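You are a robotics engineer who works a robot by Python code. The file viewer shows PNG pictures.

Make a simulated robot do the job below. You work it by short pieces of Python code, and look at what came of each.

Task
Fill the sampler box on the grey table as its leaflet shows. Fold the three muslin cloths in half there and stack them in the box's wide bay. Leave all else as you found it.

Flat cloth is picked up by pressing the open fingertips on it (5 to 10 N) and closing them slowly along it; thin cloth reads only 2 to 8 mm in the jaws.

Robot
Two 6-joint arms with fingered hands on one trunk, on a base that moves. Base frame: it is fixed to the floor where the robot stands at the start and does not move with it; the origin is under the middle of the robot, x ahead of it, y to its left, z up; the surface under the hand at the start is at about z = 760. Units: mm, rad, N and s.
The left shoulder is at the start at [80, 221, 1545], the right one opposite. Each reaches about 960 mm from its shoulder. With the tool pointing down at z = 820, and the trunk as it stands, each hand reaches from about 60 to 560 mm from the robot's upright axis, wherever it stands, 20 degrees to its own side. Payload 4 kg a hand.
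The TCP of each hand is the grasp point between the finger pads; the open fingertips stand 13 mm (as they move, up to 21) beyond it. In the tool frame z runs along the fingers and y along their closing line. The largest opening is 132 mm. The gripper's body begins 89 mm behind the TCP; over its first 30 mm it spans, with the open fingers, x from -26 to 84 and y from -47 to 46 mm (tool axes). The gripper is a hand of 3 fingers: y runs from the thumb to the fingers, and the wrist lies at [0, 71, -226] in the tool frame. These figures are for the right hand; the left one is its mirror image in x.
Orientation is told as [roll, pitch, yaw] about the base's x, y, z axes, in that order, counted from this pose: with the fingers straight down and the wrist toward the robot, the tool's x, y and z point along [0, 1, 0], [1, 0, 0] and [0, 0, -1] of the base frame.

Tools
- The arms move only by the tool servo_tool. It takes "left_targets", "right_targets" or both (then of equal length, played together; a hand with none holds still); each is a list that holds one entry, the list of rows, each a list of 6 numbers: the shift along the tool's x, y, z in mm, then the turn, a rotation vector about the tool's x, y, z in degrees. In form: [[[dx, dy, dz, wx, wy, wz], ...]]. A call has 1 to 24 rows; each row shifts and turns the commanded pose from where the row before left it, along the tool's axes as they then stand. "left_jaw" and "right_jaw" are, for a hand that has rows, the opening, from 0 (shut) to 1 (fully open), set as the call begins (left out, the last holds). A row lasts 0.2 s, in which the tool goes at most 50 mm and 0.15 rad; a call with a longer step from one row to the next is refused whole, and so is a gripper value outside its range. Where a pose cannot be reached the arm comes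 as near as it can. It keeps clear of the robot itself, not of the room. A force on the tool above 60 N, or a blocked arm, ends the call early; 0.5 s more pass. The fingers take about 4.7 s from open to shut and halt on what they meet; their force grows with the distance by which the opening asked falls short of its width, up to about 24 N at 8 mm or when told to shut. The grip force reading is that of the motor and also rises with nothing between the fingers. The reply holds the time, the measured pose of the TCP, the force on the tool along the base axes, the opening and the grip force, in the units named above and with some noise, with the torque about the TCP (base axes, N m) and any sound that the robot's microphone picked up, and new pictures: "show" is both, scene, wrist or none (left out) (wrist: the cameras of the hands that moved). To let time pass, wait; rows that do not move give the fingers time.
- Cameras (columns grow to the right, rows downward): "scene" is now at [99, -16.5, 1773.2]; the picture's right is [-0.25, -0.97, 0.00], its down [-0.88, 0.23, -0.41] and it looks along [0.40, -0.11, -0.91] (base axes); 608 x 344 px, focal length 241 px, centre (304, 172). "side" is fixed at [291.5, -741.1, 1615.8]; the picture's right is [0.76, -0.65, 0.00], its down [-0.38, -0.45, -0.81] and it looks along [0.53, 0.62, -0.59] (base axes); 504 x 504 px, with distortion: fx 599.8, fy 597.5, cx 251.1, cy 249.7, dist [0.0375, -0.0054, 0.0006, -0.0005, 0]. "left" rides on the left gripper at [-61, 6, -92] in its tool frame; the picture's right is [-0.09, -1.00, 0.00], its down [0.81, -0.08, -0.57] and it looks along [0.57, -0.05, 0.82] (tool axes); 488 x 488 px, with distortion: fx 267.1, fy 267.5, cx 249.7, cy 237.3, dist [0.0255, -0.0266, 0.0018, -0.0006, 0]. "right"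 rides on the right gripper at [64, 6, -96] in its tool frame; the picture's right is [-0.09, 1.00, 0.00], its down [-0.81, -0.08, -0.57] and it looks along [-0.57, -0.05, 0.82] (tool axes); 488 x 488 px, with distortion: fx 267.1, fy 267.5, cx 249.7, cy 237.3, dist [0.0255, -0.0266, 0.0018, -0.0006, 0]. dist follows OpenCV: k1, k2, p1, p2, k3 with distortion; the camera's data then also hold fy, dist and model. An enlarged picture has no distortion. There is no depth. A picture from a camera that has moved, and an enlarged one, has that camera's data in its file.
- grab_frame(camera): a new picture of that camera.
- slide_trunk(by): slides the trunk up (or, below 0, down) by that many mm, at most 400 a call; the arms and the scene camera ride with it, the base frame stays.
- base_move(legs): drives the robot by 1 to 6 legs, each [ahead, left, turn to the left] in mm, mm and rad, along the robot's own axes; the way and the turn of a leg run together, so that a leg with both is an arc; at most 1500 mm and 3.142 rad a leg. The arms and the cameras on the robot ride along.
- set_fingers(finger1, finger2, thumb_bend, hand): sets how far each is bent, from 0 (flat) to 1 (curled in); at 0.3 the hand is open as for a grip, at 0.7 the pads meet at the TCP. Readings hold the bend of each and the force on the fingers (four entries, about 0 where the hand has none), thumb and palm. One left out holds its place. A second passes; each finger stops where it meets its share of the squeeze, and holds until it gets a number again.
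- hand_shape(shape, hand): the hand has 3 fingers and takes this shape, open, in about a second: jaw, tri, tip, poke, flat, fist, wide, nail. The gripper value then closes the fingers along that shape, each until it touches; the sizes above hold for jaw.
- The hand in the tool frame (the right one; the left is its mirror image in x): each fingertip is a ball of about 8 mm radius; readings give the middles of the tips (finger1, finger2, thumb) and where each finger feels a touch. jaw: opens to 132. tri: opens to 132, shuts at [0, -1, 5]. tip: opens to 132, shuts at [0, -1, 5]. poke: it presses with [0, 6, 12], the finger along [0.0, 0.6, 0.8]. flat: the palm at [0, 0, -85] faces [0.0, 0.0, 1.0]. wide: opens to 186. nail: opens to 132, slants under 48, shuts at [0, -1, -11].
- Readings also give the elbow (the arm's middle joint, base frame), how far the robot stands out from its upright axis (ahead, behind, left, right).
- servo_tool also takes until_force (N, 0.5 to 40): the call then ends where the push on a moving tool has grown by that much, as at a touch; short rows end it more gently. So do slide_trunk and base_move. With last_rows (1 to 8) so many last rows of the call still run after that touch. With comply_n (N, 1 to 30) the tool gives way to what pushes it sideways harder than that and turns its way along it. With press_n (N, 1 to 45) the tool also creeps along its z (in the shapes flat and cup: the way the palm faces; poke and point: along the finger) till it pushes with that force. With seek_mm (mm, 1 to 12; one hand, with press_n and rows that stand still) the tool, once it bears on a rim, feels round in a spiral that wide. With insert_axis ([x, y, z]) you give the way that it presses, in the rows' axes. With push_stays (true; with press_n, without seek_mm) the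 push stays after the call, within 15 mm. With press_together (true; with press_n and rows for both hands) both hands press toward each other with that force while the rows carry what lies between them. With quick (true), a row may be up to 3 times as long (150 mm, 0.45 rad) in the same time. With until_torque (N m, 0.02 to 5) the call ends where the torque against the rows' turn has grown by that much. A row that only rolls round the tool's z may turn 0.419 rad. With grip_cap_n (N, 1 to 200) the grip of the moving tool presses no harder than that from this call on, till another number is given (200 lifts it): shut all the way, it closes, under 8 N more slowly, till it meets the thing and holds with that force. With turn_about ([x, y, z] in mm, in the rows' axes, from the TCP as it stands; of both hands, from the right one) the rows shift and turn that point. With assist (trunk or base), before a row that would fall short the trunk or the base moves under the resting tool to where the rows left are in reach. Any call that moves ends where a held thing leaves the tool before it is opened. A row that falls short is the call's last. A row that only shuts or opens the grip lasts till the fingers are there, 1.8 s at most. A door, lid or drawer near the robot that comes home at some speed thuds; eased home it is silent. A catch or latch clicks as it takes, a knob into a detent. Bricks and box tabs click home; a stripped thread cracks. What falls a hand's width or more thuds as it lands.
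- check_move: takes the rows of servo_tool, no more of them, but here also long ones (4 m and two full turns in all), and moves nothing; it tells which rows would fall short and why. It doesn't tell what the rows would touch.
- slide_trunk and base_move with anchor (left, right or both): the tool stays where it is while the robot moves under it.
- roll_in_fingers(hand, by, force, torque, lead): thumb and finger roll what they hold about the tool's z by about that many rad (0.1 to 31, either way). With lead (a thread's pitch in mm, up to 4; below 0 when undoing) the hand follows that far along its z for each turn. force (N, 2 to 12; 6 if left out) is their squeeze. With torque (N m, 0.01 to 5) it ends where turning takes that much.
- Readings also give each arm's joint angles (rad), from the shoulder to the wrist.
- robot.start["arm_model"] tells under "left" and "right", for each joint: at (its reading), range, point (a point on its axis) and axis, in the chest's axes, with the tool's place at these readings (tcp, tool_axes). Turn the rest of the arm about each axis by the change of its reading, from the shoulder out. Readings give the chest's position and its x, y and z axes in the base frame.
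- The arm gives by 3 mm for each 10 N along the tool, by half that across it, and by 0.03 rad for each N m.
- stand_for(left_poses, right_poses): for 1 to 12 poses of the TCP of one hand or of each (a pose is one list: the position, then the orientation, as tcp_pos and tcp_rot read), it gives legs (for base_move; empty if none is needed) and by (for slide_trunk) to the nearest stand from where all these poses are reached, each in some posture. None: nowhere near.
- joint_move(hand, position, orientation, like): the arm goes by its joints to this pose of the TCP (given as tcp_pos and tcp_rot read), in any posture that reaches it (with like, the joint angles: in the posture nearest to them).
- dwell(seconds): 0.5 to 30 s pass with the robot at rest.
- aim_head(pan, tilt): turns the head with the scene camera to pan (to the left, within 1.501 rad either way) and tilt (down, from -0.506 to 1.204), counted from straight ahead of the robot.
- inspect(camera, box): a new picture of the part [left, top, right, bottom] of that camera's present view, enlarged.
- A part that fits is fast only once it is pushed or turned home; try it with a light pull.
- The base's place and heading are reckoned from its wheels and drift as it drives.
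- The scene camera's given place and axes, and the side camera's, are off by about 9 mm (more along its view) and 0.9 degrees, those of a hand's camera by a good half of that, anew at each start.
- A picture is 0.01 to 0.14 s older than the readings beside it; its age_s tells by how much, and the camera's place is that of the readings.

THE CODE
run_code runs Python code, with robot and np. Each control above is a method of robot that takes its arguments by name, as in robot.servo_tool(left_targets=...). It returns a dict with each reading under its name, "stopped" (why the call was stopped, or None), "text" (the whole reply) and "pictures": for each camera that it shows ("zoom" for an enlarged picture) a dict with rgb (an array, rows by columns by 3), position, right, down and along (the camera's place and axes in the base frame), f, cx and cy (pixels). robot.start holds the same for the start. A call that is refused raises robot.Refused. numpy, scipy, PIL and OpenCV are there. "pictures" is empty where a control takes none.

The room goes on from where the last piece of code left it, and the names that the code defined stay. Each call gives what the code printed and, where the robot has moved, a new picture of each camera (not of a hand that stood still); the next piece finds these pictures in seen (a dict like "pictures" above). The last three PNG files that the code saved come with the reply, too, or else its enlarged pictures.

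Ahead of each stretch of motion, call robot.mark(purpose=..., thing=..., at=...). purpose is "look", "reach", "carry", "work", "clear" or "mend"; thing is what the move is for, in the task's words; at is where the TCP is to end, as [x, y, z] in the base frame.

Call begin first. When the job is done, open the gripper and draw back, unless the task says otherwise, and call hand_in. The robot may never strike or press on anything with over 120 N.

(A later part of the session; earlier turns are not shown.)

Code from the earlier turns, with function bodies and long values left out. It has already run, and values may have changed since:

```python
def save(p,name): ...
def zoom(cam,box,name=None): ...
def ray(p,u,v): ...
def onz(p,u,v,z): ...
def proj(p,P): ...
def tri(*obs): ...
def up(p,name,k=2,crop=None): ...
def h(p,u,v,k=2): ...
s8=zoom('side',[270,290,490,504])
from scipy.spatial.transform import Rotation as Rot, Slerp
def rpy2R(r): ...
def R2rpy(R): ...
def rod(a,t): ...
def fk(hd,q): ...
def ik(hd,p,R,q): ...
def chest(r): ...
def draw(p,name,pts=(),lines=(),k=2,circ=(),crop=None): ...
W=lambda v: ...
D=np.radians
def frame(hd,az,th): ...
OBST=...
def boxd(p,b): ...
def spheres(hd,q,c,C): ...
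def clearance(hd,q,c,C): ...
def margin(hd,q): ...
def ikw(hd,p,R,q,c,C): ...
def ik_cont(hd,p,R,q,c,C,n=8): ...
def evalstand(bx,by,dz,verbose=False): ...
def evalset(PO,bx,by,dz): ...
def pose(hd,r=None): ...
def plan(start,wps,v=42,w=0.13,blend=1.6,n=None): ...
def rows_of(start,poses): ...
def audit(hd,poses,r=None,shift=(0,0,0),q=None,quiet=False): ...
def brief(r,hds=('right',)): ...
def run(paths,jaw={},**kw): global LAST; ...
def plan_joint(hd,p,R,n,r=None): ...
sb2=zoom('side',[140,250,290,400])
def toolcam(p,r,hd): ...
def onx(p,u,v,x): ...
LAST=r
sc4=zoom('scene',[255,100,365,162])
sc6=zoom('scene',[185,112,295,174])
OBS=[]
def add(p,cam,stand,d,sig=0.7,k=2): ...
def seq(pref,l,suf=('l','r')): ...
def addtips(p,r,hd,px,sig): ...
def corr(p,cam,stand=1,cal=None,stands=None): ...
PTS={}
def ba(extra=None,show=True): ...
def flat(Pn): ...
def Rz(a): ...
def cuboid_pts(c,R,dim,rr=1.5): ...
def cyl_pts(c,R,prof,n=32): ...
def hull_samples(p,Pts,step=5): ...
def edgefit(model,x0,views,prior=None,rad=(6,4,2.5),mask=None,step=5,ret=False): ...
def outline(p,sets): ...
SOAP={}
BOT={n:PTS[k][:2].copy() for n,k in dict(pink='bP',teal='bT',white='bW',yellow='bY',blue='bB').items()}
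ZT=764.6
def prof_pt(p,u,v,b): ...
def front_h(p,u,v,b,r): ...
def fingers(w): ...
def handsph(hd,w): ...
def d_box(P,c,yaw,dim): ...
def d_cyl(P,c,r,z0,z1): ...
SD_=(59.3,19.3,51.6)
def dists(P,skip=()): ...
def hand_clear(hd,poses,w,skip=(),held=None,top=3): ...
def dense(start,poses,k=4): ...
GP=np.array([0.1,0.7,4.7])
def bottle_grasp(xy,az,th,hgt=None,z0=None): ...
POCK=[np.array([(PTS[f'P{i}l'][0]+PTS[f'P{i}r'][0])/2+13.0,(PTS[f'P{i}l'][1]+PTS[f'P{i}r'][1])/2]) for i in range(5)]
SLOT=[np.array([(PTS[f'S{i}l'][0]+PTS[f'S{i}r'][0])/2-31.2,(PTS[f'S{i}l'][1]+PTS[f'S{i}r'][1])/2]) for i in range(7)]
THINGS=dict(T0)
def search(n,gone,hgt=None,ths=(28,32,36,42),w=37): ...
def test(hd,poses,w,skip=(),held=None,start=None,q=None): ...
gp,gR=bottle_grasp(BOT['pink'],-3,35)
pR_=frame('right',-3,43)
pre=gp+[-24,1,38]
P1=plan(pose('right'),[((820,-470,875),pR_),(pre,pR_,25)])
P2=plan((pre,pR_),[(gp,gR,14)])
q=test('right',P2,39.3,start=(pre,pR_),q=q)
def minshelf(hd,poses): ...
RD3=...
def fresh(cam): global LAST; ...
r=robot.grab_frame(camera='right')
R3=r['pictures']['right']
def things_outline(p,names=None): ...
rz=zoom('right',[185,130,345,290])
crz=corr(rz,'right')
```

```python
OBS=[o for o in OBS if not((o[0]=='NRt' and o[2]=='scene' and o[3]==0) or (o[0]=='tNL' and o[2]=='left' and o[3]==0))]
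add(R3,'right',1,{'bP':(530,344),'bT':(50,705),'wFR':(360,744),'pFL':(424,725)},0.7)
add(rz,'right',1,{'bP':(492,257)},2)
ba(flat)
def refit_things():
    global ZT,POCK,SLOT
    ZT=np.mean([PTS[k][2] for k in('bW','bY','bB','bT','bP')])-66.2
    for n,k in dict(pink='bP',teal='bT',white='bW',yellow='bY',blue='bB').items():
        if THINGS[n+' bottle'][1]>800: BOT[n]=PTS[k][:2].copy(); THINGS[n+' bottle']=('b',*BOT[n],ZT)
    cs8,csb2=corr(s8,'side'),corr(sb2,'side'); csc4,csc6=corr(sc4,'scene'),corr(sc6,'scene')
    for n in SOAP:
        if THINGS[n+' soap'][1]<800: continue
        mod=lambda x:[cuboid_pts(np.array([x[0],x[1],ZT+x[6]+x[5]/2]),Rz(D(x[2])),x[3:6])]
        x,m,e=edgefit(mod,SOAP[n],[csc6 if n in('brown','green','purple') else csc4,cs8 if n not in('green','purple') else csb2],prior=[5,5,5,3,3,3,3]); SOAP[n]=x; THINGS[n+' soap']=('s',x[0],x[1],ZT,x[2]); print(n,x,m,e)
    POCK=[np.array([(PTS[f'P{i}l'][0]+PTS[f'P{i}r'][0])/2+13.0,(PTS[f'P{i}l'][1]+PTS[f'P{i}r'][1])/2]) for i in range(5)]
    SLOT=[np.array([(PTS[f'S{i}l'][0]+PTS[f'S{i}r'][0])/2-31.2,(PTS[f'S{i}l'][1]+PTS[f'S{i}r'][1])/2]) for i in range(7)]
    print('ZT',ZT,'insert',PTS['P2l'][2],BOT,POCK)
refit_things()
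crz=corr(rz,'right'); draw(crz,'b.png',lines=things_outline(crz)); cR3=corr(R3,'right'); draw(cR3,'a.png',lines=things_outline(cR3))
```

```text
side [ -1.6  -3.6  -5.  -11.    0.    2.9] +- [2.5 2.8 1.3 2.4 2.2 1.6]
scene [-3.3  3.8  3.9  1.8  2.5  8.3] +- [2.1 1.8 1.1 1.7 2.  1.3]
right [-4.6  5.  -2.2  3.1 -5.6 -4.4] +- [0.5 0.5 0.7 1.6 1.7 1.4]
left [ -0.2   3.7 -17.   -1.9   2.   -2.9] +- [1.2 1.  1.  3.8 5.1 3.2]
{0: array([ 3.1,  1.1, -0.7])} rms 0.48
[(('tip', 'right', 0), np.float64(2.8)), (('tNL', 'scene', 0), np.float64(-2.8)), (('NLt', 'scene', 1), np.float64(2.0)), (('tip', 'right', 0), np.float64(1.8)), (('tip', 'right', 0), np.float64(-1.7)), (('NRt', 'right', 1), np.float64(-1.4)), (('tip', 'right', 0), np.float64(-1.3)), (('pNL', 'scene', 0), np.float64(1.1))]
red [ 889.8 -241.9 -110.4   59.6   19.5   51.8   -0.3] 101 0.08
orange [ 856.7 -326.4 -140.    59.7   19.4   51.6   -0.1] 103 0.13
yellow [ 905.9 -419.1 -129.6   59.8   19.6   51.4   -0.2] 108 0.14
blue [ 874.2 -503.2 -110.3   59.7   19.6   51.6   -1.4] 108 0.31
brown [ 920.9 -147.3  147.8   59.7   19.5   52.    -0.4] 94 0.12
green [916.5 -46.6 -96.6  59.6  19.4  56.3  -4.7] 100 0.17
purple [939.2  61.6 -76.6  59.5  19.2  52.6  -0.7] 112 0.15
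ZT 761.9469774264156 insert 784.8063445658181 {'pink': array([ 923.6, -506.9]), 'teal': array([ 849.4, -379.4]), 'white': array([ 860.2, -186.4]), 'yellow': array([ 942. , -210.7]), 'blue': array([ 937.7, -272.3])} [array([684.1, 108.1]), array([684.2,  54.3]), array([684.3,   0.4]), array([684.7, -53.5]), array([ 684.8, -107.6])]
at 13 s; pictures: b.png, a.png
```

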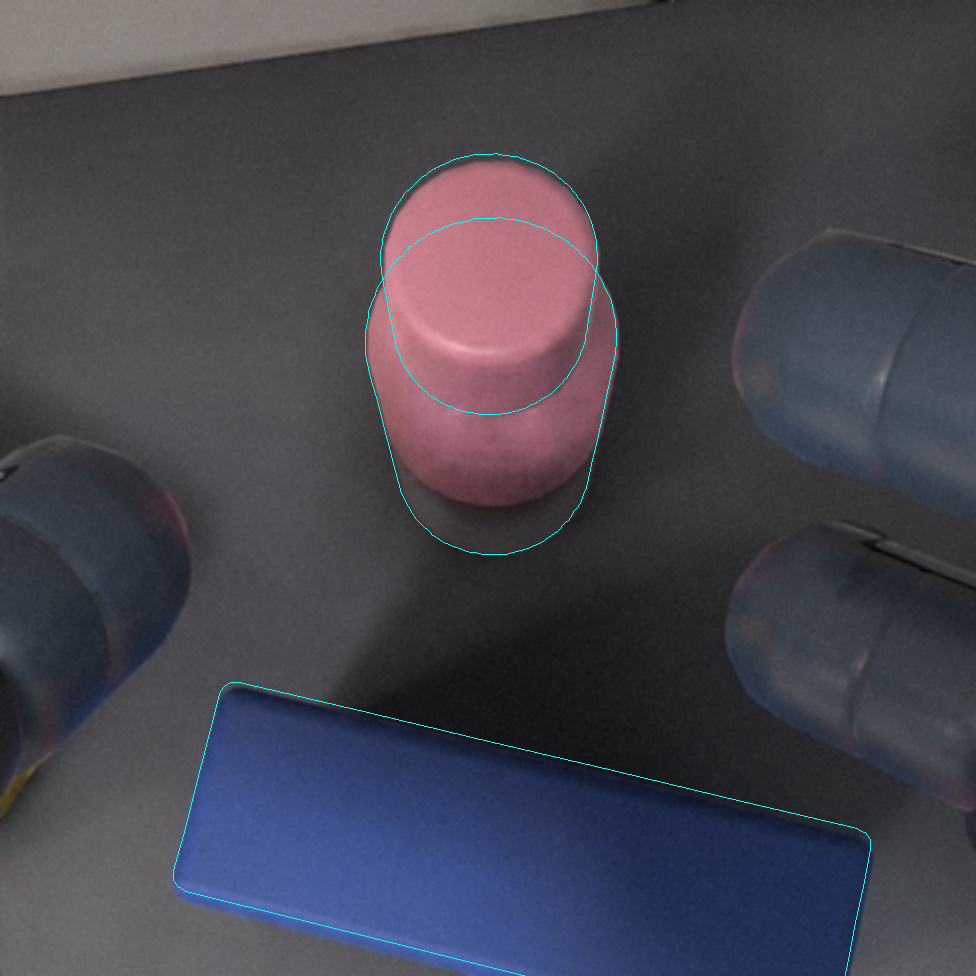

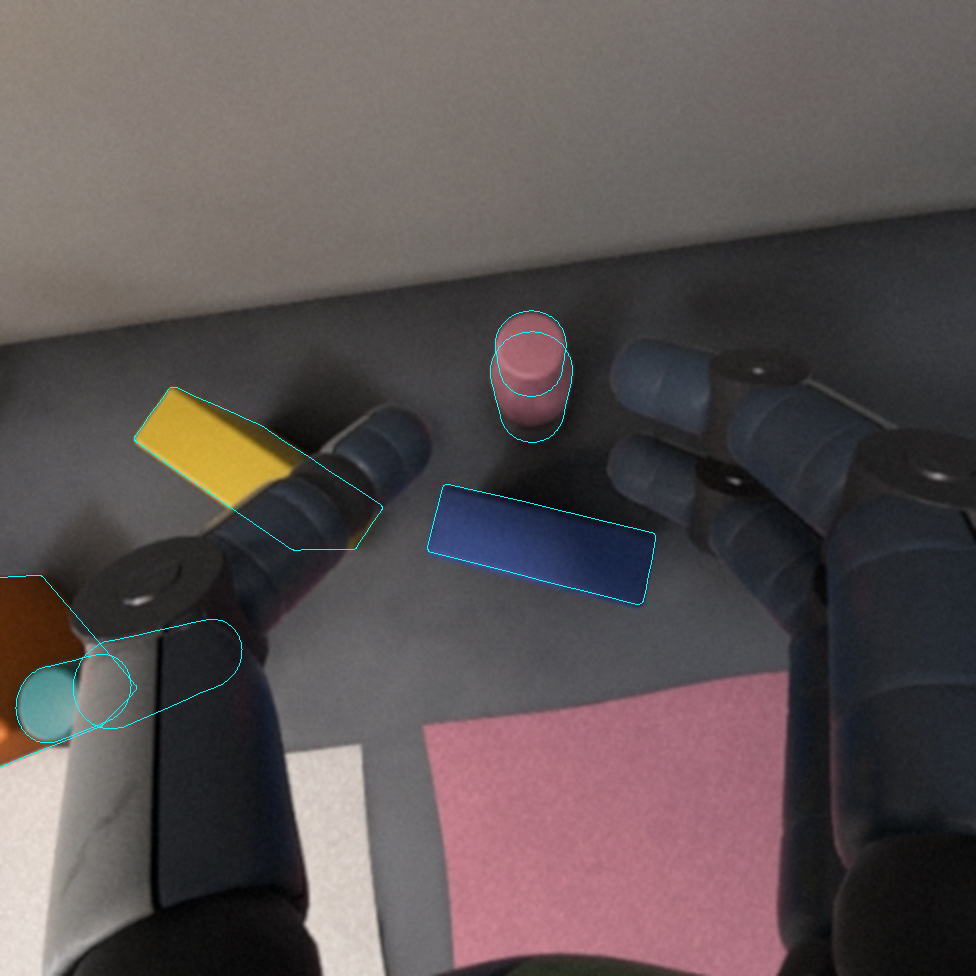

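```python
print(PTS['shLb'],PTS['shRb'],PTS['FRt'],PTS['NRt'],PTS['FLt'],PTS['tFL'],PTS['bayFL'])
OBST['shelf']=(np.array([761,-563,1110.]),np.array([1100,-53,1135.])); ZF=ZT+5.5
FIX={'box low':((638.5,-0.5,ZT+13.5),0,(130,294,27.4)),'box back':((869,0,ZT+22),0.3,(5.5,293,44.5)),'box R':((785,-143.3,ZT+22),0,(173,5.5,44.5)),'box L':((785,143.5,ZT+22),0,(173,5.5,44.5)),'wall':((1080,0,1000),0,(202,4000,2000)),'table':((760,-425,ZT-50),0,(436,1140,100))}
gp,gR=bottle_grasp(BOT['pink']-[0.3,0],-3,35)
P2=plan(pose('right'),[(gp,gR,13)]); test('right',P2,39.3)
r=run({'right':P2})
def close(hd,cap,n=3):
    global LAST
    LAST=robot.servo_tool(**{hd+'_targets':[[[0.]*6]*n],hd+'_jaw':0.0},grip_cap_n=cap); brief(LAST,(hd,)); return LAST
p,R=pose('right')
if np.linalg.norm(p-gp)<1.8 and not r['stopped']:
    r=close('right',8); print(r['text'])
```

```text
[ 762.5  -55.2 1112.5] [ 762.3 -561.  1111.7] [ 872.3 -145.9  805.3] [ 573.1 -146.8  789. ] [870.7 146.2 805.9] [980.4 146.9 761.6] [865.4 139.5 768.5]
right rows 6 ikerr 0.0 margin (np.float64(0.78), 3, 5) {'shelf': 47, 'leaf': 78, 'wall': 38, 'wallR': 367} q_end [0.37, 0.47, 0.81, 0.95, -1.18, 0.68]
   step 11.3 1.9 [('pink bottle', 7.0), ('yellow soap', 10.2), ('blue soap', 10.8), ('table', 21.4)]
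t 15.0 stopped None chest [229.7, -158.5, 1439.2]
right [920.6, -506.7, 802.6] [0.616, 0.002, -1.623] F [1.1, -1.2, 1.1] w 39.3 g 0.0 ff [0.1, 0.0, 0.0, 0.0, 0.1, 0.1] tips [[12.6, 27.9, 5.2], [-11.9, 27.4, 5.5], [-0.6, -29.1, 4.0]]
  err right [-0.  -0.6 -0.3] [ 0.1 -0.3  0. ]
t 16.7 stopped None chest [229.7, -158.6, 1439.2]
right [920.5, -506.6, 802.5] [0.614, 0.004, -1.623] F [1.2, -0.6, 1.3] w 19.0 g 7.8 ff [3.8, 3.0, 0.0, 0.1, 7.4, 0.1] tips [[11.9, 16.5, 5.0], [-12.2, 16.9, 5.0], [-0.1, -16.5, 3.0]]
  > right_touch: [[8.1, 11.9, 2.9], [-7.9, 12.5, 7.7], [0.1, -10.8, 3.9]]
time_s: 16.7
left_tcp_pos: [635.8, 280.4, 926.1]
left_tcp_rot: [-0.702, 0.0, 2.0]
left_ft_force: [-1.0, 0.5, -0.4]
left_mean force: [-1.05, 0.37, -0.42]
left_wrist_torque: [-0.06, -0.23, -0.06]
left_gripper_width: 131.9
left_grip_force: 0.0
left_shape: jaw
left_bend: [0.3, 0.3, 0.3]
left_finger forces: [0.1, 0.1, 0.1, 0.0, 0.1, 0.0]
left_fingertips: [[-12.3, 73.8, 4.6], [11.8, 73.8, 4.6], [-0.1, -74.9, 3.9]]
left_joint angles: [0.937, -0.279, 0.0, 2.049, 0.934, -1.566, 0.899]
left_elbow: [268.0, 9.0, 1068.0]
right_tcp_pos: [920.5, -506.6, 802.5]
right_tcp_rot: [0.614, 0.004, -1.623]
right_ft_force: [1.2, -0.6, 1.3]
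right_mean force: [1.19, -0.67, 1.38]
right_wrist_torque: [0.06, 0.23, 0.06]
right_gripper_width: 19.0
right_grip_force: 7.8
right_shape: jaw
right_bend: [0.65, 0.65, 0.64]
right_finger forces: [3.8, 3.0, 0.0, 0.1, 7.4, 0.1]
right_fingertips: [[11.9, 16.5, 5.0], [-12.2, 16.9, 5.0], [-0.1, -16.5, 3.0]]
right_touch: [[8.1, 11.9, 2.9], [-7.9, 12.5, 7.7], [0.1, -10.8, 3.9]]
right_joint angles: [0.377, 0.45, 0.0, 0.845, 0.948, -1.189, 0.684]
right_elbow: [489.0, -452.0, 1118.0]
right joints allow a turn about the tool's z of: [1.745, -4.363]
trunk travel left (down, up): [-692.0, 148.0]
robot x, y, heading: [228.7, -156.2, -0.003]
stands out: [720.0, 290.0, 520.0, 480.0]
chest position: [229.7, -158.6, 1439.2]
chest axes: [[1.0, -0.0034, -0.0019], [0.0034, 1.0, 0.0003], [0.0019, -0.0003, 1.0]]
head pan, tilt: [-0.258, 1.145]
at 17 s; pictures: scene, right, side
```

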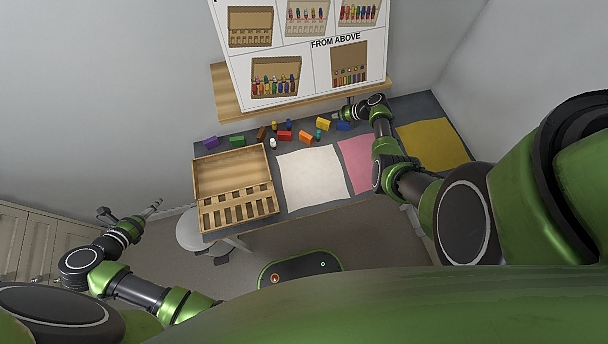

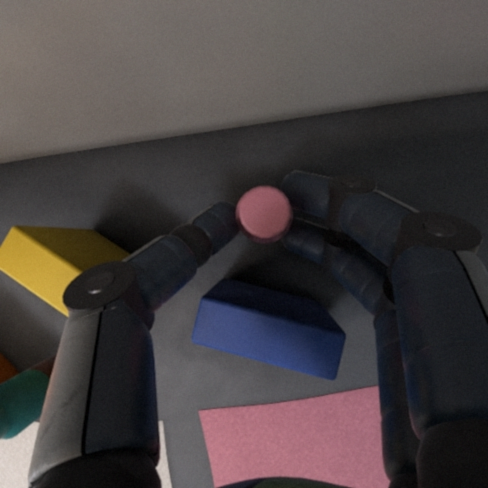

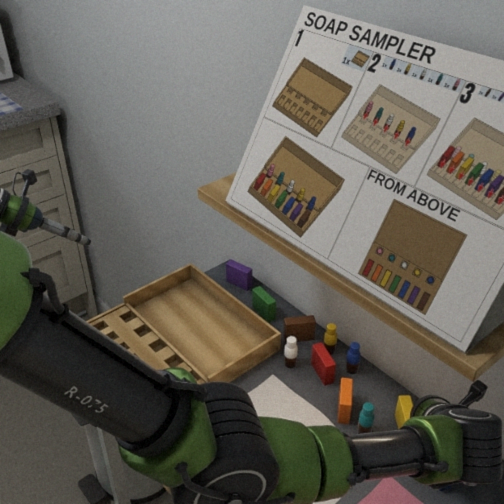

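```python
def held_bottle(hd='right',th=None):
    p,R=pose(hd); a=R.T@[0,0,1.]; return a,GP.copy()
def bottle_sph(base,a):
    return np.array([[*(base+a*s),12] for s in(9,16,24,34)]+[[*(base+a*s),9] for s in(48,57)])
def safe(hd,poses,w,skip=(),held=None,shelf=15,near=2.5):
    s=pose(hd); test(hd,poses,w,skip,held); x=np.array(rows_of(s,poses))
    c,C=chest(LAST); q=np.array(LAST[hd+'_joint angles']); ok=True
    for p,R in poses:
        q,e=ikw(hd,p,R,q,c,C); cl=clearance(hd,q,c,C)
        if e>1 or margin(hd,q)[0]<0.02 or min(cl['shelf'],cl['leaf'])<shelf or min(cl['wall'],cl['wallR'])<4: ok=False
    ok=ok and hand_clear(hd,dense(s,poses),w,skip,held,1)[0][1]>=near and np.linalg.norm(x[:,:3],axis=1).max()<49.5 and np.linalg.norm(x[:,3:],axis=1).max()<8.5
    print('   SAFE' if ok else '   NOT SAFE'); return ok
p,R=pose('right'); HA=R.T@[0,0,1.]; HB=R.T@(np.r_[BOT['pink'],ZT]-p); print(HA,HB)
def bottle_at(xy,zb,az,th):
    R=frame('right',az,th); return np.r_[xy,zb]-R@HB,R
hov=bottle_at(POCK[0],ZT+36,12,35)
P=plan((p,R),[(p+[-3,0,30],frame('right',-3,40),16),(p+[-10,0,66],frame('right',-3,46),22),(p+[-110,20,76],frame('right',0,43)),(hov[0]+[0,-60,32],frame('right',10,36)),(hov[0],hov[1],22)])
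if safe('right',P,22,['pink bottle','table'],bottle_sph(HB,HA)):
    robot.mark(purpose='carry',thing='pink bottle',at=(hov[0]-[0,0,30]).round().tolist())
    r=run({'right':P}); print(r.get('right_touch'))
```

```text
[ 0.6 -0.  -0.8] [-20.8   0.3  35. ]
right rows 24 ikerr 0.0 margin (np.float64(0.61), 5, 6) {'shelf': 31, 'leaf': 62, 'wall': 41, 'wallR': 366} q_end [-0.98, 0.26, 1.23, 0.27, -0.63, 1.96]
   step 41.6 3.2 [('box low', 5.8), ('blue soap', 10.1), ('yellow soap', 12.8), ('box L', 23.6)]
   SAFE
t 22.8 stopped None chest [228.8, -156.6, 1439.3]
right [681.6, 108.1, 838.5] [0.614, -0.002, -1.367] F [1.0, -0.7, 0.8] w 18.8 g 8.1 ff [3.4, 3.2, 0.1, 0.0, 7.2, 0.0] tips [[11.9, 16.5, 5.0], [-11.7, 16.1, 4.2], [0.1, -17.9, 3.3]]
  > right_touch: [[9.4, 12.9, 3.2], [-8.0, 11.7, 6.6], [-0.7, -10.5, 4.0]]
  err right [ 0.5  0.3 -0. ] [-0.1 -0.2 -0.3]
[[9.4, 12.9, 3.2], [-8.0, 11.7, 6.6], [-0.7, -10.5, 4.0]]
at 23 s; pictures: scene, right, side
```

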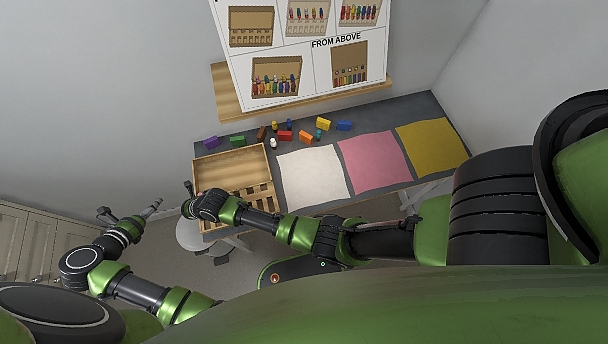

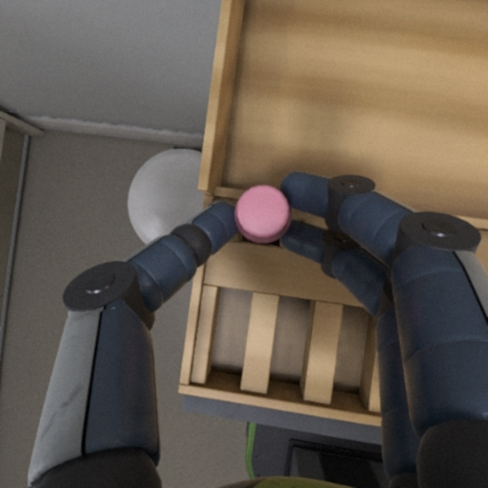

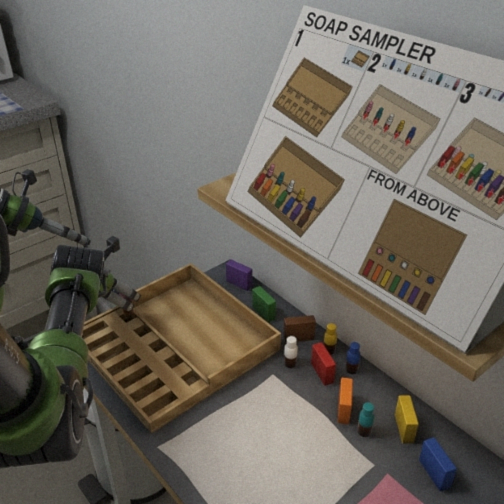

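```python
def box_lines(pock=True):
    zi=PTS['P2l'][2]; L=[]
    for c in POCK: L.append([[c[0]+a,c[1]+b,zi] for a,b in((-13,-13.4),(13.2,-13.4),(13.2,13.4),(-13,13.4),(-13,-13.4))])
    for c in SLOT: L.append([[c[0]+a,c[1]+b,zi] for a,b in((-31.2,-11.45),(31.2,-11.45),(31.2,11.45),(-31.2,11.45),(-31.2,-11.45))])
    L.append([PTS[k] for k in('NRt','NLt')]); L.append([PTS[k] for k in('HLo','FLt','FRt','HRo')])
    return L
def axisR(a):
    a=np.array(a)/np.linalg.norm(a); x=np.cross([0,1,0],a); x/=np.linalg.norm(x); return np.stack([x,np.cross(a,x),a],1)
BPROF=([(8.6,50.4),(8.8,65),(8,66)],[(11,0),(11.9,1.5),(11.9,45.5),(9,50.4)])
def held_sets(hd='right'):
    p,R=pose(hd); return [cyl_pts(p+R@HB,axisR(R@HA),pr) for pr in BPROF]
def zoom_at(cam,P,half,stand=1):
    p=corr(fresh(cam),cam,stand); u=proj(p,P)[0]; H,W_=p['rgb'].shape[:2]; hw=half*W_/H
    l=int(np.clip(u[0]-hw,0,W_-2*hw)); t=int(np.clip(u[1]-half,0,H-2*half)); z=zoom(cam,[l,t,int(l+2*hw),int(t+2*half)]); return z,corr(z,cam,stand)
p,R=pose('right')
zr,czr=zoom_at('right',p+[-15,0,-30],120); draw(czr,'a.png',lines=box_lines()+outline(czr,held_sets()))
zs,czs=zoom_at('side',p+[0,0,-25],45); draw(czs,'b.png',lines=box_lines()+outline(czs,held_sets()))
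zl,czl=zoom_at('left',p+[0,0,-25],100); draw(czl,'c.png',lines=box_lines()+outline(czl,held_sets()))
```

```text
at 23 s; pictures: a.png, b.png, c.png
```

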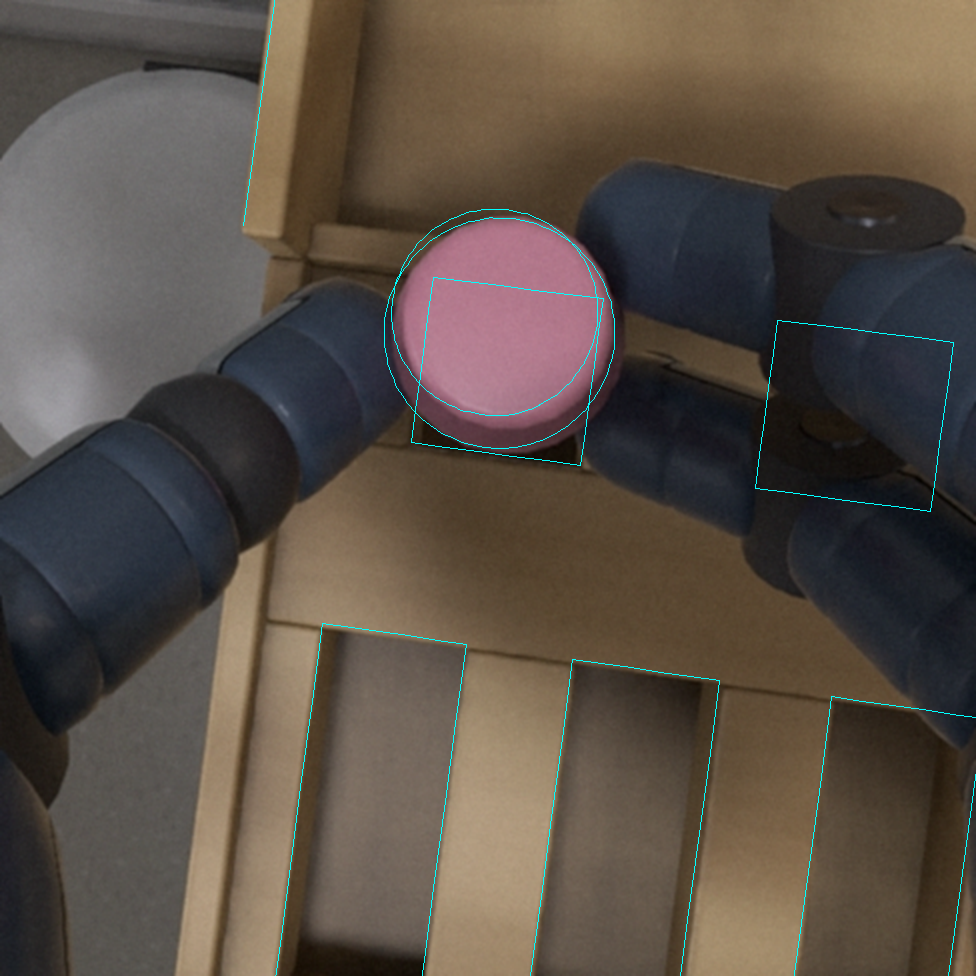

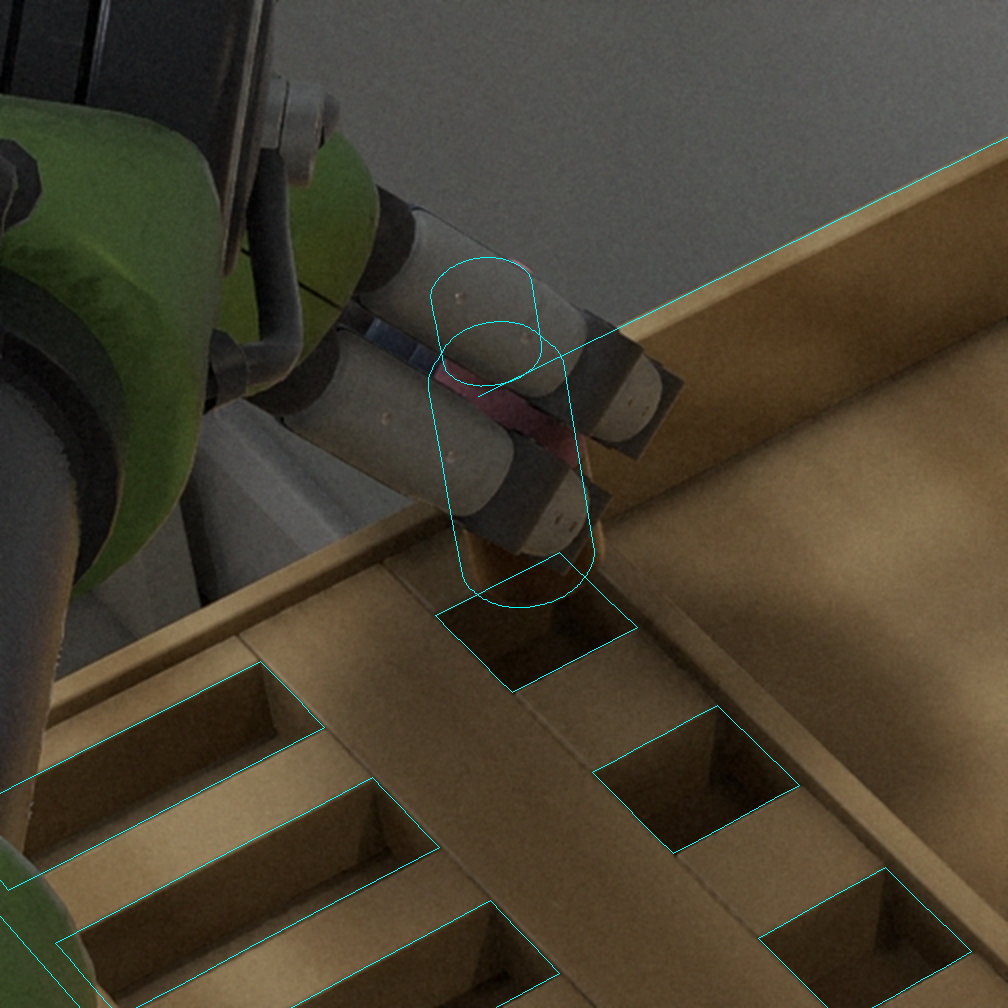

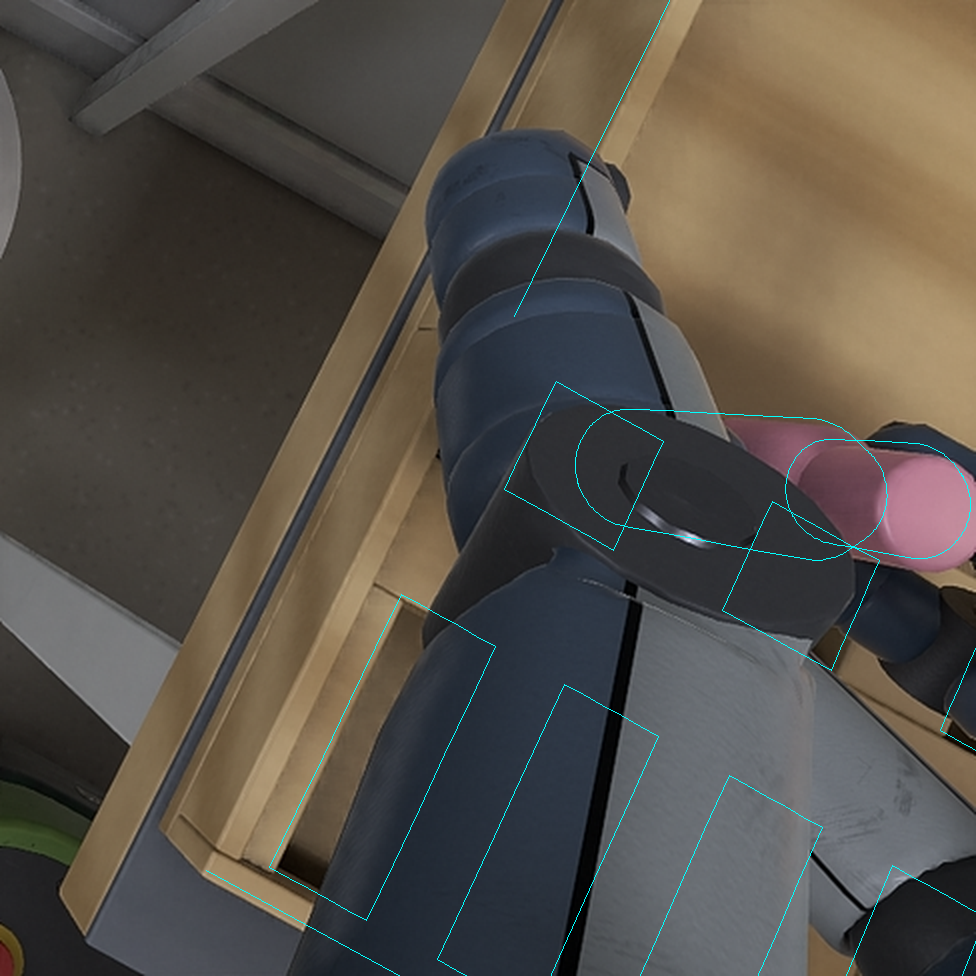

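```python
ZF=ZT+6.0
def lower(hd,tgt,R,guard=4,extra=0.5):
    p,R0_=pose(hd); dz=p[2]-tgt[2]; ps=[]
    s=[4.5*i for i in range(1,20) if 4.5*i<dz-5]; s+= [dz-4,dz-1.5,dz+extra]
    for i,d in enumerate(s):
        t=min(1,(i+1)/2); ps.append((np.r_[p[:2]+t*(tgt[:2]-p[:2]),p[2]-d],Rot.from_rotvec(t*Rot.from_matrix(R@R0_.T).as_rotvec()).as_matrix()@R0_))
    return run({hd:ps},until_force=guard)
p,R=pose('right'); tgt=np.r_[POCK[0]-[0.7,-0.9],ZF]-R@HB; print(tgt-p)
r=lower('right',tgt,R); p,R=pose('right'); print('base',p+R@HB,ZF)
zs,czs=zoom_at('side',p+[0,0,-15],45); draw(czs,'b.png',lines=box_lines()+outline(czs,held_sets()))
```

```text
[ -1.3   0.7 -30. ]
t 24.9 stopped None chest [228.8, -156.5, 1439.3]
right [680.3, 109.1, 808.9] [0.614, -0.002, -1.367] F [1.2, -0.7, 1.2] w 18.8 g 8.1 ff [3.6, 2.8, 0.0, 0.1, 6.9, 0.0] tips [[11.9, 16.5, 5.0], [-12.4, 16.3, 4.5], [0.1, -17.9, 3.3]]
  > right_touch: [[8.9, 12.1, 2.9], [-8.1, 10.9, 7.6], [-0.2, -10.6, 3.3]]
  err right [0.  0.3 0.9] [0. 0. 0.]
base [683.5 109.3 768.3] 767.9469774264156
at 25 s; pictures: scene, right, side, b.png
```

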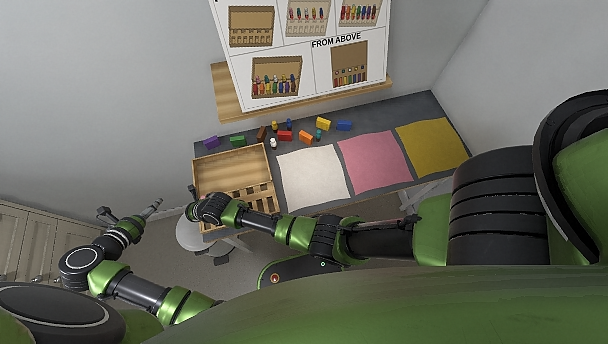

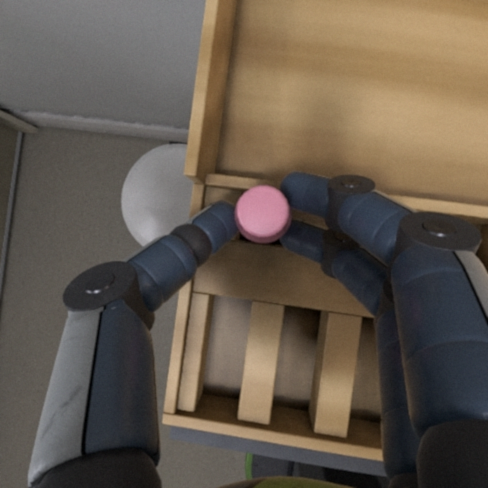

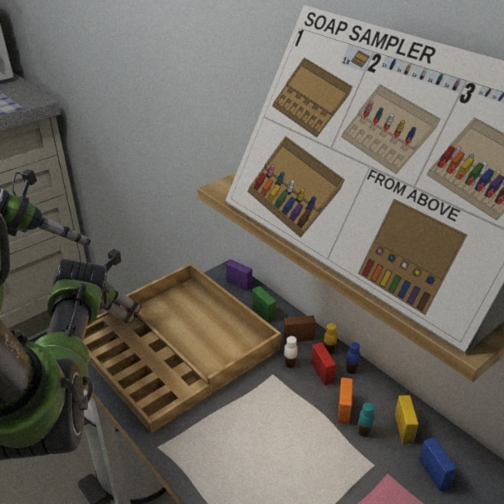

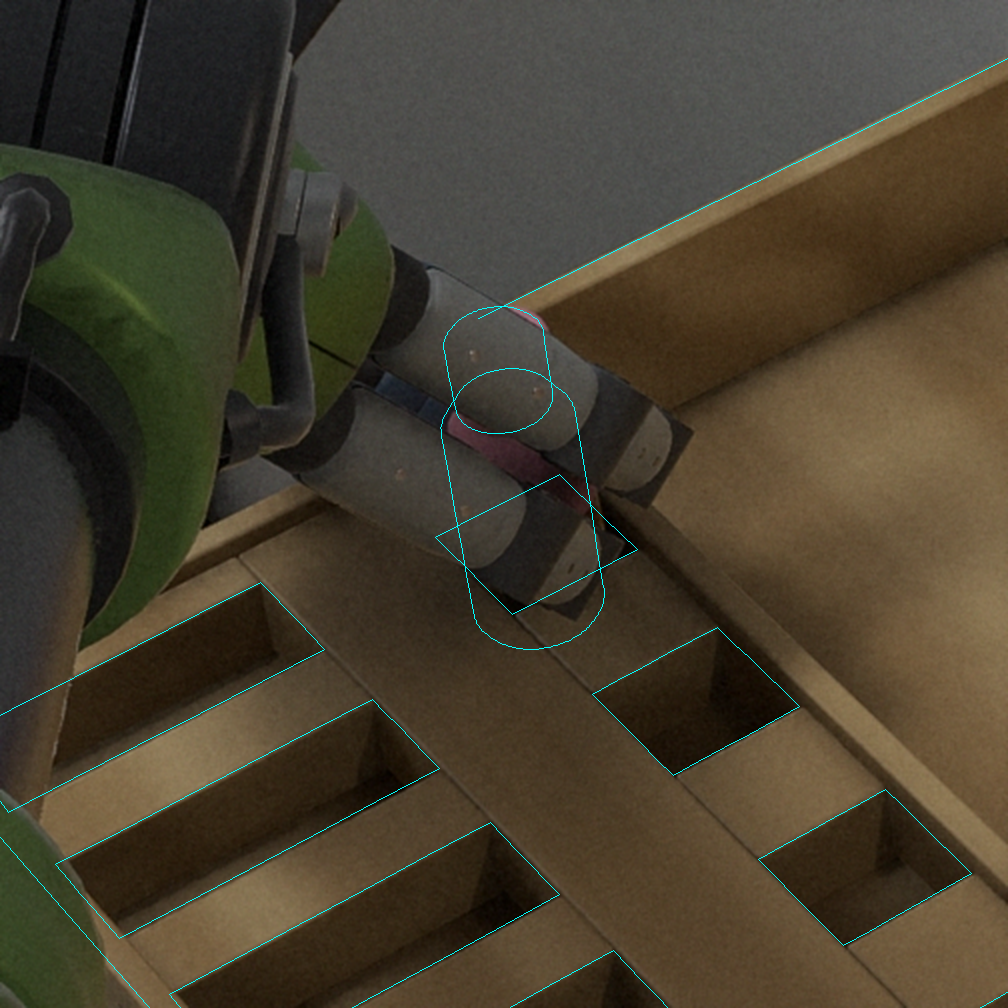

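```python
def release(hd,w,n=3):
    global LAST
    LAST=robot.servo_tool(**{hd+'_targets':[[[0.]*6]*n],hd+'_jaw':w/132}); brief(LAST,(hd,)); return LAST
THINGS['pink bottle']=('b',*POCK[0],ZF)
c2,C2=chest(LAST)
search('teal',['pink'],ths=(26,29,32),w=36)
gp,gR=bottle_grasp(BOT['teal'],-52,28); preR=frame('right',-52,33); pre=gp-38*gR[:,2]+[0,0,4]
p,R=pose('right'); up1=p+[-10,-3,48]
P=plan((p,R),[(up1,R,18),((720,-130,880),frame('right',-15,35)),(pre+[-25,25,22],preR),(pre,preR,20)])
ok=safe('right',P,36,['box low'])
P2=plan((pre,preR),[(gp,gR,13)]); print(hand_clear('right',dense((pre,preR),P2),36))
if ok:
    robot.mark(purpose='clear',thing='pink bottle',at=up1.round().tolist())
    release('right',36)
    robot.mark(purpose='reach',thing='teal bottle',at=gp.round().tolist())
    r=run({'right':P})
    p,R=pose('right'); zr,czr=zoom_at('right',np.r_[BOT['teal'],ZT+50],100); draw(czr,'a.png',lines=things_outline(czr))
    zs,czs=zoom_at('side',np.r_[POCK[0],ZT+35],45); draw(czs,'b.png',lines=box_lines()+things_outline(czs))
```

```text
teal ['pink']
   (26, -50, [('orange soap', 7.6), ('table', 24.6)], 49, np.float64(0.74), 0)
   (32, 50, [('orange soap', 6.9), ('yellow soap', 8.1)], 31, np.float64(0.25), 0)
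   (29, 50, [('orange soap', 6.8), ('yellow soap', 8.4)], 24, np.float64(0.24), 0)
   (29, -50, [('orange soap', 6.0), ('table', 23.5)], 57, np.float64(0.71), 0)
   (26, -45, [('orange soap', 4.6), ('table', 24.6)], 49, np.float64(0.9), 0)
right rows 18 ikerr 0.0 margin (np.float64(0.46), 6, 14) {'shelf': 38, 'leaf': 63, 'wall': 122, 'wallR': 546} q_end [-0.17, 0.08, 1.49, -0.09, -0.7, 2.48]
   step 41.1 6.7 [('pink bottle', 5.5), ('box L', 13.7), ('teal bottle', 15.4), ('orange soap', 18.3)]
   SAFE
[('teal bottle', 6.4), ('orange soap', 7.8), ('table', 23.8)]
t 26.5 stopped None chest [228.7, -156.5, 1439.3]
right [680.4, 109.1, 808.3] [0.614, -0.002, -1.367] F [1.2, -0.6, 1.3] w 35.7 g 0.1 ff [0.0, 0.1, 0.0, 0.1, 0.0, 0.0] tips [[12.2, 25.5, 5.2], [-12.0, 26.0, 5.3], [-0.5, -26.9, 4.1]]
t 31.1 stopped None chest [229.0, -157.7, 1439.3]
right [839.2, -363.1, 841.6] [0.574, -0.002, -2.471] F [1.1, -0.8, 0.9] w 35.7 g 0.1 ff [0.1, 0.1, 0.0, 0.0, 0.1, 0.0] tips [[12.2, 25.5, 5.2], [-12.0, 26.0, 5.3], [-0.5, -26.9, 4.1]]
  err right [ 1.6  0.  -0.4] [0.  0.2 0.4]
at 31 s; pictures: scene, right, side, a.png, b.png
```

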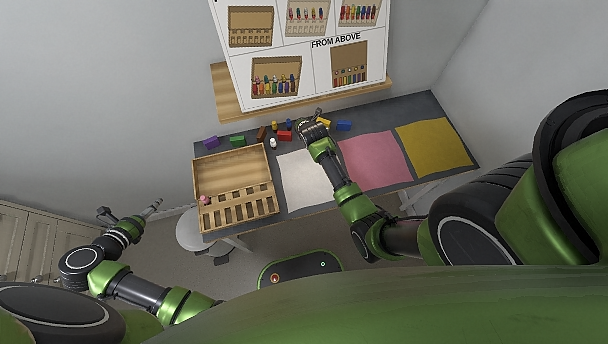

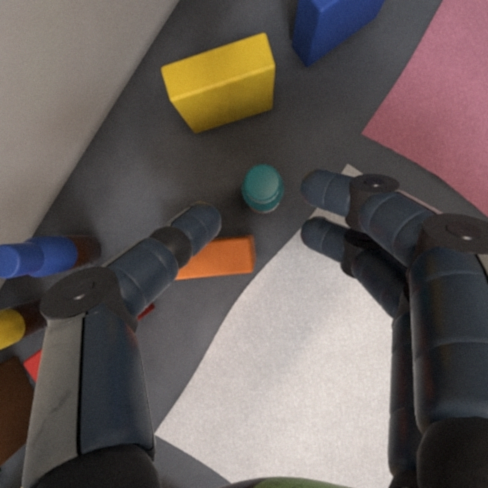

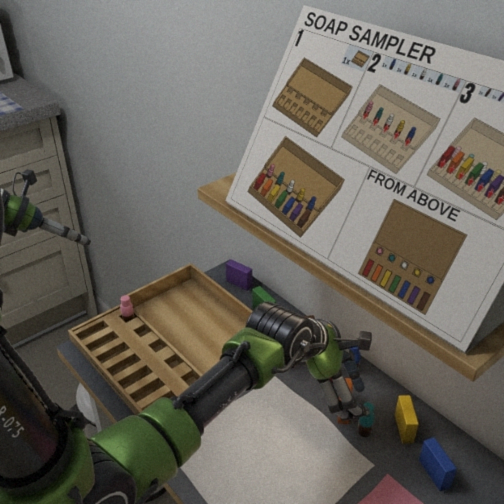

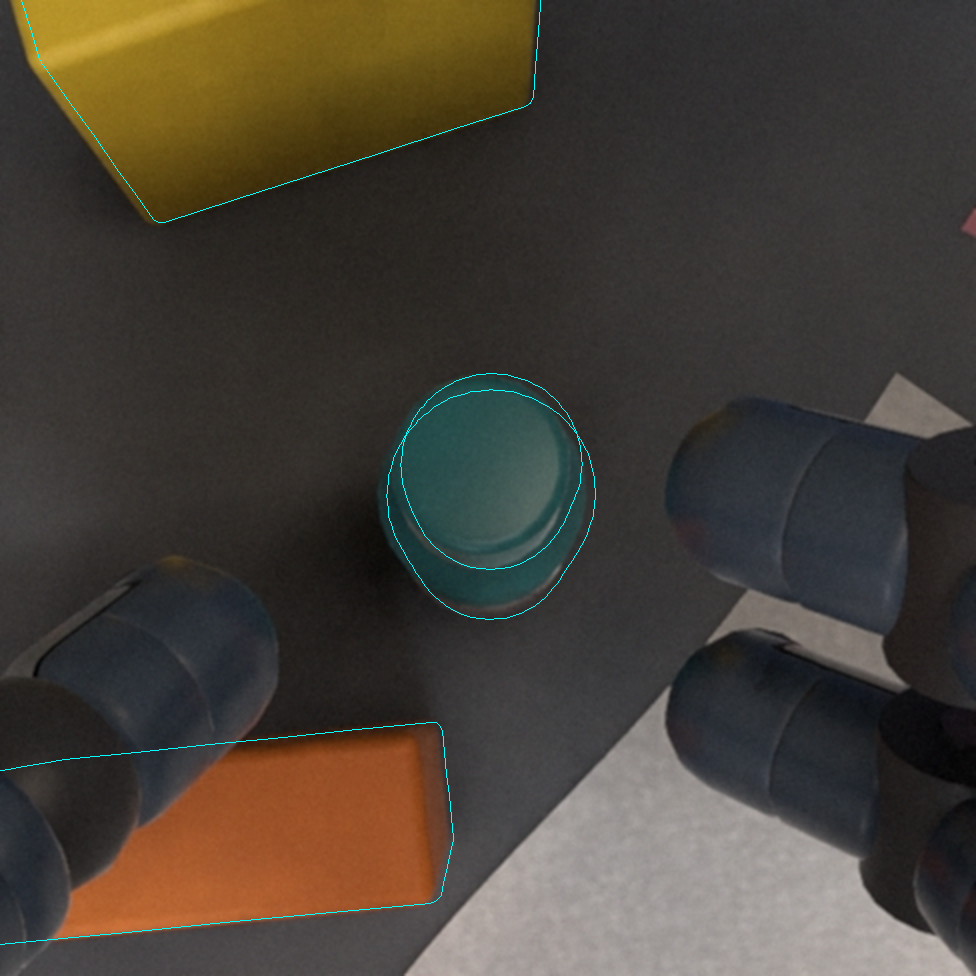

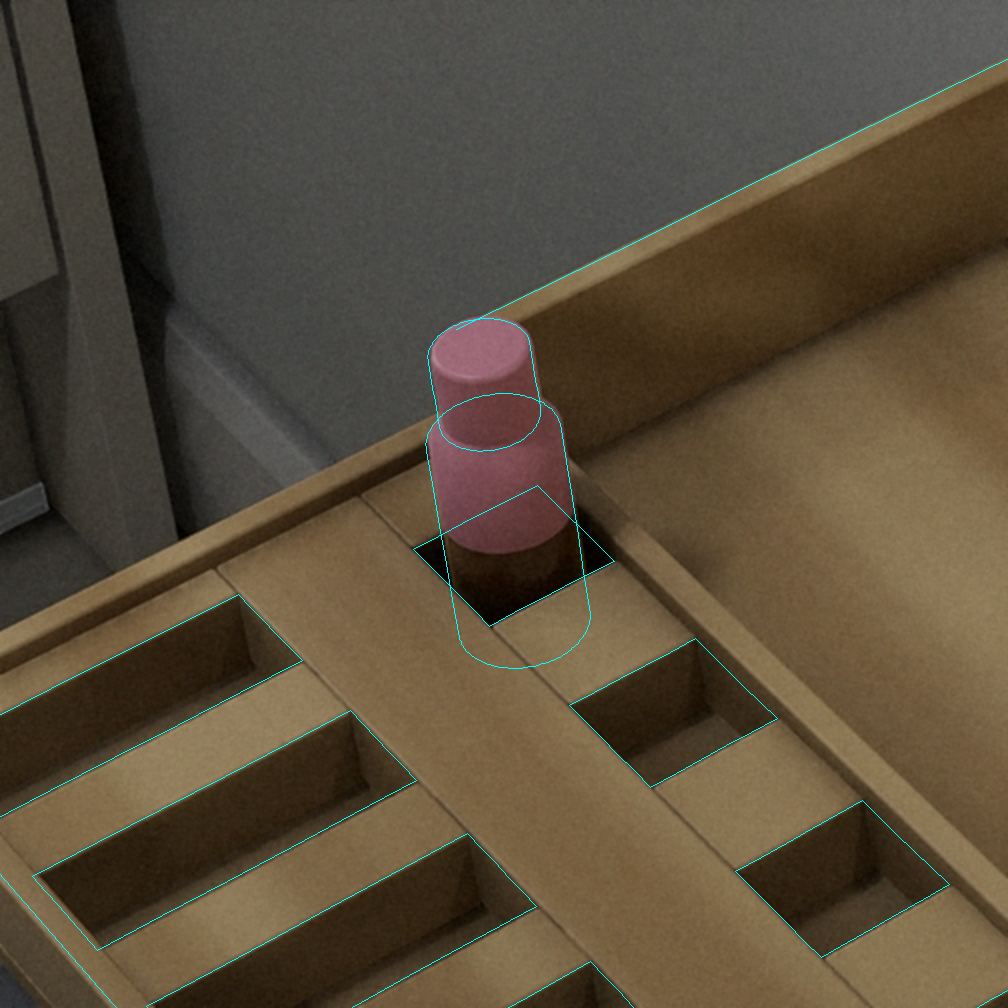

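```python
add(zr,'right',1,{'bT':(480,465),'wFR':(897,373)},1.5)
add(seen['right'],'right',1,{'wFL':(154.5,432.5),'pFL':(361.5,133)},0.7,k=1)
ba(flat); refit_things()
b=onz(corr(zr,'right'),480/2,465/2,ZT+66)[:2]; print(b,BOT['teal'])
def grasp_bottle(n,xy,az,th,w,near=2.5):
    global HA,HB
    gp,gR=bottle_grasp(xy,az,th); P2=plan(pose('right'),[(gp,gR,13)])
    assert safe('right',P2,w,near=near)
    r=run({'right':P2}); p,R=pose('right'); assert not r['stopped'] and np.linalg.norm(p-gp)<2
    r=close('right',8); assert 16<r['right_gripper_width']<23
    p,R=pose('right'); HA=R.T@[0,0,1.]; HB=R.T@(np.r_[xy,ZT]-p); print('HB',HB)
def look_hover(i):
    global zr,czr,zs,czs
    p,R=pose('right')
    zr,czr=zoom_at('right',p+[-15,0,-30],120); draw(czr,'a.png',lines=box_lines()+outline(czr,held_sets()))
    zs,czs=zoom_at('side',p+[0,0,-25],45); draw(czs,'b.png',lines=box_lines()+outline(czs,held_sets()))
    print('base-pocket',(p+R@HB)[:2]-POCK[i])
grasp_bottle('teal',b,-52,28,35.7)
p,R=pose('right'); hov=bottle_at(POCK[1],ZT+36,25,28)
P=plan((p,R),[(p+[-8,-4,20],frame('right',-52,31),16),(p+[-70,-5,50],frame('right',-40,34),25),((700,-150,875),frame('right',0,30)),(hov[0]+[0,-30,22],frame('right',22,28)),(hov[0],hov[1],20)])
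if safe('right',P,22,['teal bottle','table'],bottle_sph(HB,HA)):
    robot.mark(purpose='carry',thing='teal bottle',at=(hov[0]-[0,0,30]).round().tolist())
    r=run({'right':P}); look_hover(1)
```

```text
side [ -1.3  -3.2  -5.  -11.1   0.2   3.1] +- [2.5 2.7 1.2 2.3 2.2 1.5]
scene [-2.9  3.7  4.4  1.8  2.2  8.6] +- [2.  1.8 1.  1.6 1.9 1.3]
right [-4.1  4.7 -1.6  3.3 -6.5 -4.3] +- [0.4 0.4 0.6 1.4 1.7 1.3]
left [ -0.1   3.6 -16.8  -1.9   1.3  -3.8] +- [1.2 1.  1.  3.7 5.1 3.1]
{0: array([ 3.1,  1.1, -0.6])} rms 0.5
[(('tip', 'right', 0), np.float64(3.4)), (('tNL', 'scene', 0), np.float64(-2.7)), (('NLt', 'scene', 1), np.float64(2.2)), (('tip', 'right', 0), np.float64(-1.6)), (('tip', 'right', 0), np.float64(-1.5)), (('NRt', 'right', 1), np.float64(-1.4)), (('tip', 'right', 0), np.float64(1.3)), (('tip', 'right', 0), np.float64(-1.3))]
red [ 890.4 -242.1 -110.4   59.6   19.5   51.8   -0.5] 100 0.1
orange [ 857.2 -326.6 -140.    59.6   19.4   51.5    0. ] 104 0.14
yellow [ 906.4 -419.4 -129.6   59.9   19.6   51.4   -0.3] 106 0.13
blue [ 874.7 -503.6 -110.4   59.7   19.5   51.7   -1.5] 110 0.33
brown [ 921.5 -147.5  147.8   59.7   19.5   52.1   -0.5] 99 0.11
green [917.1 -46.7 -96.6  59.6  19.6  57.   -5.4] 109 0.22
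purple [939.9  61.5 -76.6  59.6  19.1  52.8  -0.8] 113 0.13
ZT 761.0349883576232 insert 784.0809780258647 {'pink': array([ 923.6, -506.9]), 'teal': array([ 850. , -379.5]), 'white': array([ 860.7, -186.7]), 'yellow': array([ 942.6, -210.9]), 'blue': array([ 938.3, -272.5])} [array([684.6, 108.1]), array([684.6,  54.2]), array([684.7,   0.3]), array([685. , -53.6]), array([ 685.1, -107.7])]
[ 850.2 -379.3] [ 850.  -379.5]
right rows 5 ikerr 0.0 margin (np.float64(0.55), 6, 0) {'shelf': 38, 'leaf': 66, 'wall': 103, 'wallR': 553} q_end [-0.1, 0.14, 1.33, 0.07, -0.65, 2.36]
   step 12.5 1.5 [('teal bottle', 5.9), ('orange soap', 7.7), ('table', 22.9), ('yellow soap', 45.2)]
   SAFE
t 32.5 stopped None chest [229.2, -157.8, 1439.3]
right [848.6, -376.7, 803.9] [0.494, 0.0, -2.482] F [0.9, -0.4, 1.3] w 35.7 g 0.0 ff [0.1, 0.0, 0.0, 0.1, 0.0, 0.0] tips [[12.2, 25.5, 5.2], [-12.0, 26.0, 5.3], [-0.5, -26.9, 4.1]]
  err right [-0.7  0.3  0.4] [-0.2 -0.2 -0.2]
t 34.7 stopped None chest [229.1, -157.7, 1439.3]
right [848.4, -376.5, 803.6] [0.494, 0.0, -2.482] F [1.1, -0.4, 1.0] w 16.7 g 7.3 ff [3.5, 2.7, 0.1, 0.0, 6.3, 0.0] tips [[11.9, 17.4, 4.4], [-12.3, 16.9, 4.9], [0.3, -17.3, 4.2]]
  > right_touch: [[7.4, 12.7, 3.6], [-7.9, 10.7, 7.3], [0.6, -9.9, 4.2]]
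HB [-17.3   0.3  39. ]
right rows 18 ikerr 0.0 margin (np.float64(0.62), 6, 0) {'shelf': 49, 'leaf': 78, 'wall': 107, 'wallR': 532} q_end [-0.81, 0.19, 1.38, 0.61, -0.96, 1.56]
   step 41.0 6.7 [('box low', 4.9), ('orange soap', 7.2), ('pink bottle', 18.7), ('box R', 21.5)]
   SAFE
t 38.9 stopped None chest [228.8, -156.7, 1439.3]
right [682.0, 53.4, 841.6] [0.484, 0.004, -1.14] F [1.2, -0.8, 0.6] w 16.9 g 7.9 ff [4.1, 2.9, 0.1, 0.1, 7.6, 0.1] tips [[12.2, 17.3, 5.8], [-12.3, 16.9, 4.9], [0.1, -15.8, 4.3]]
  > right_touch: [[8.3, 13.3, 3.8], [-8.5, 11.0, 6.2], [0.0, -10.2, 3.7]]
  err right [0.3 0.2 2. ] [ 0.1  0.3 -0.3]
base-pocket [0.  0.2]
at 39 s; pictures: scene, right, side, a.png, b.png
```

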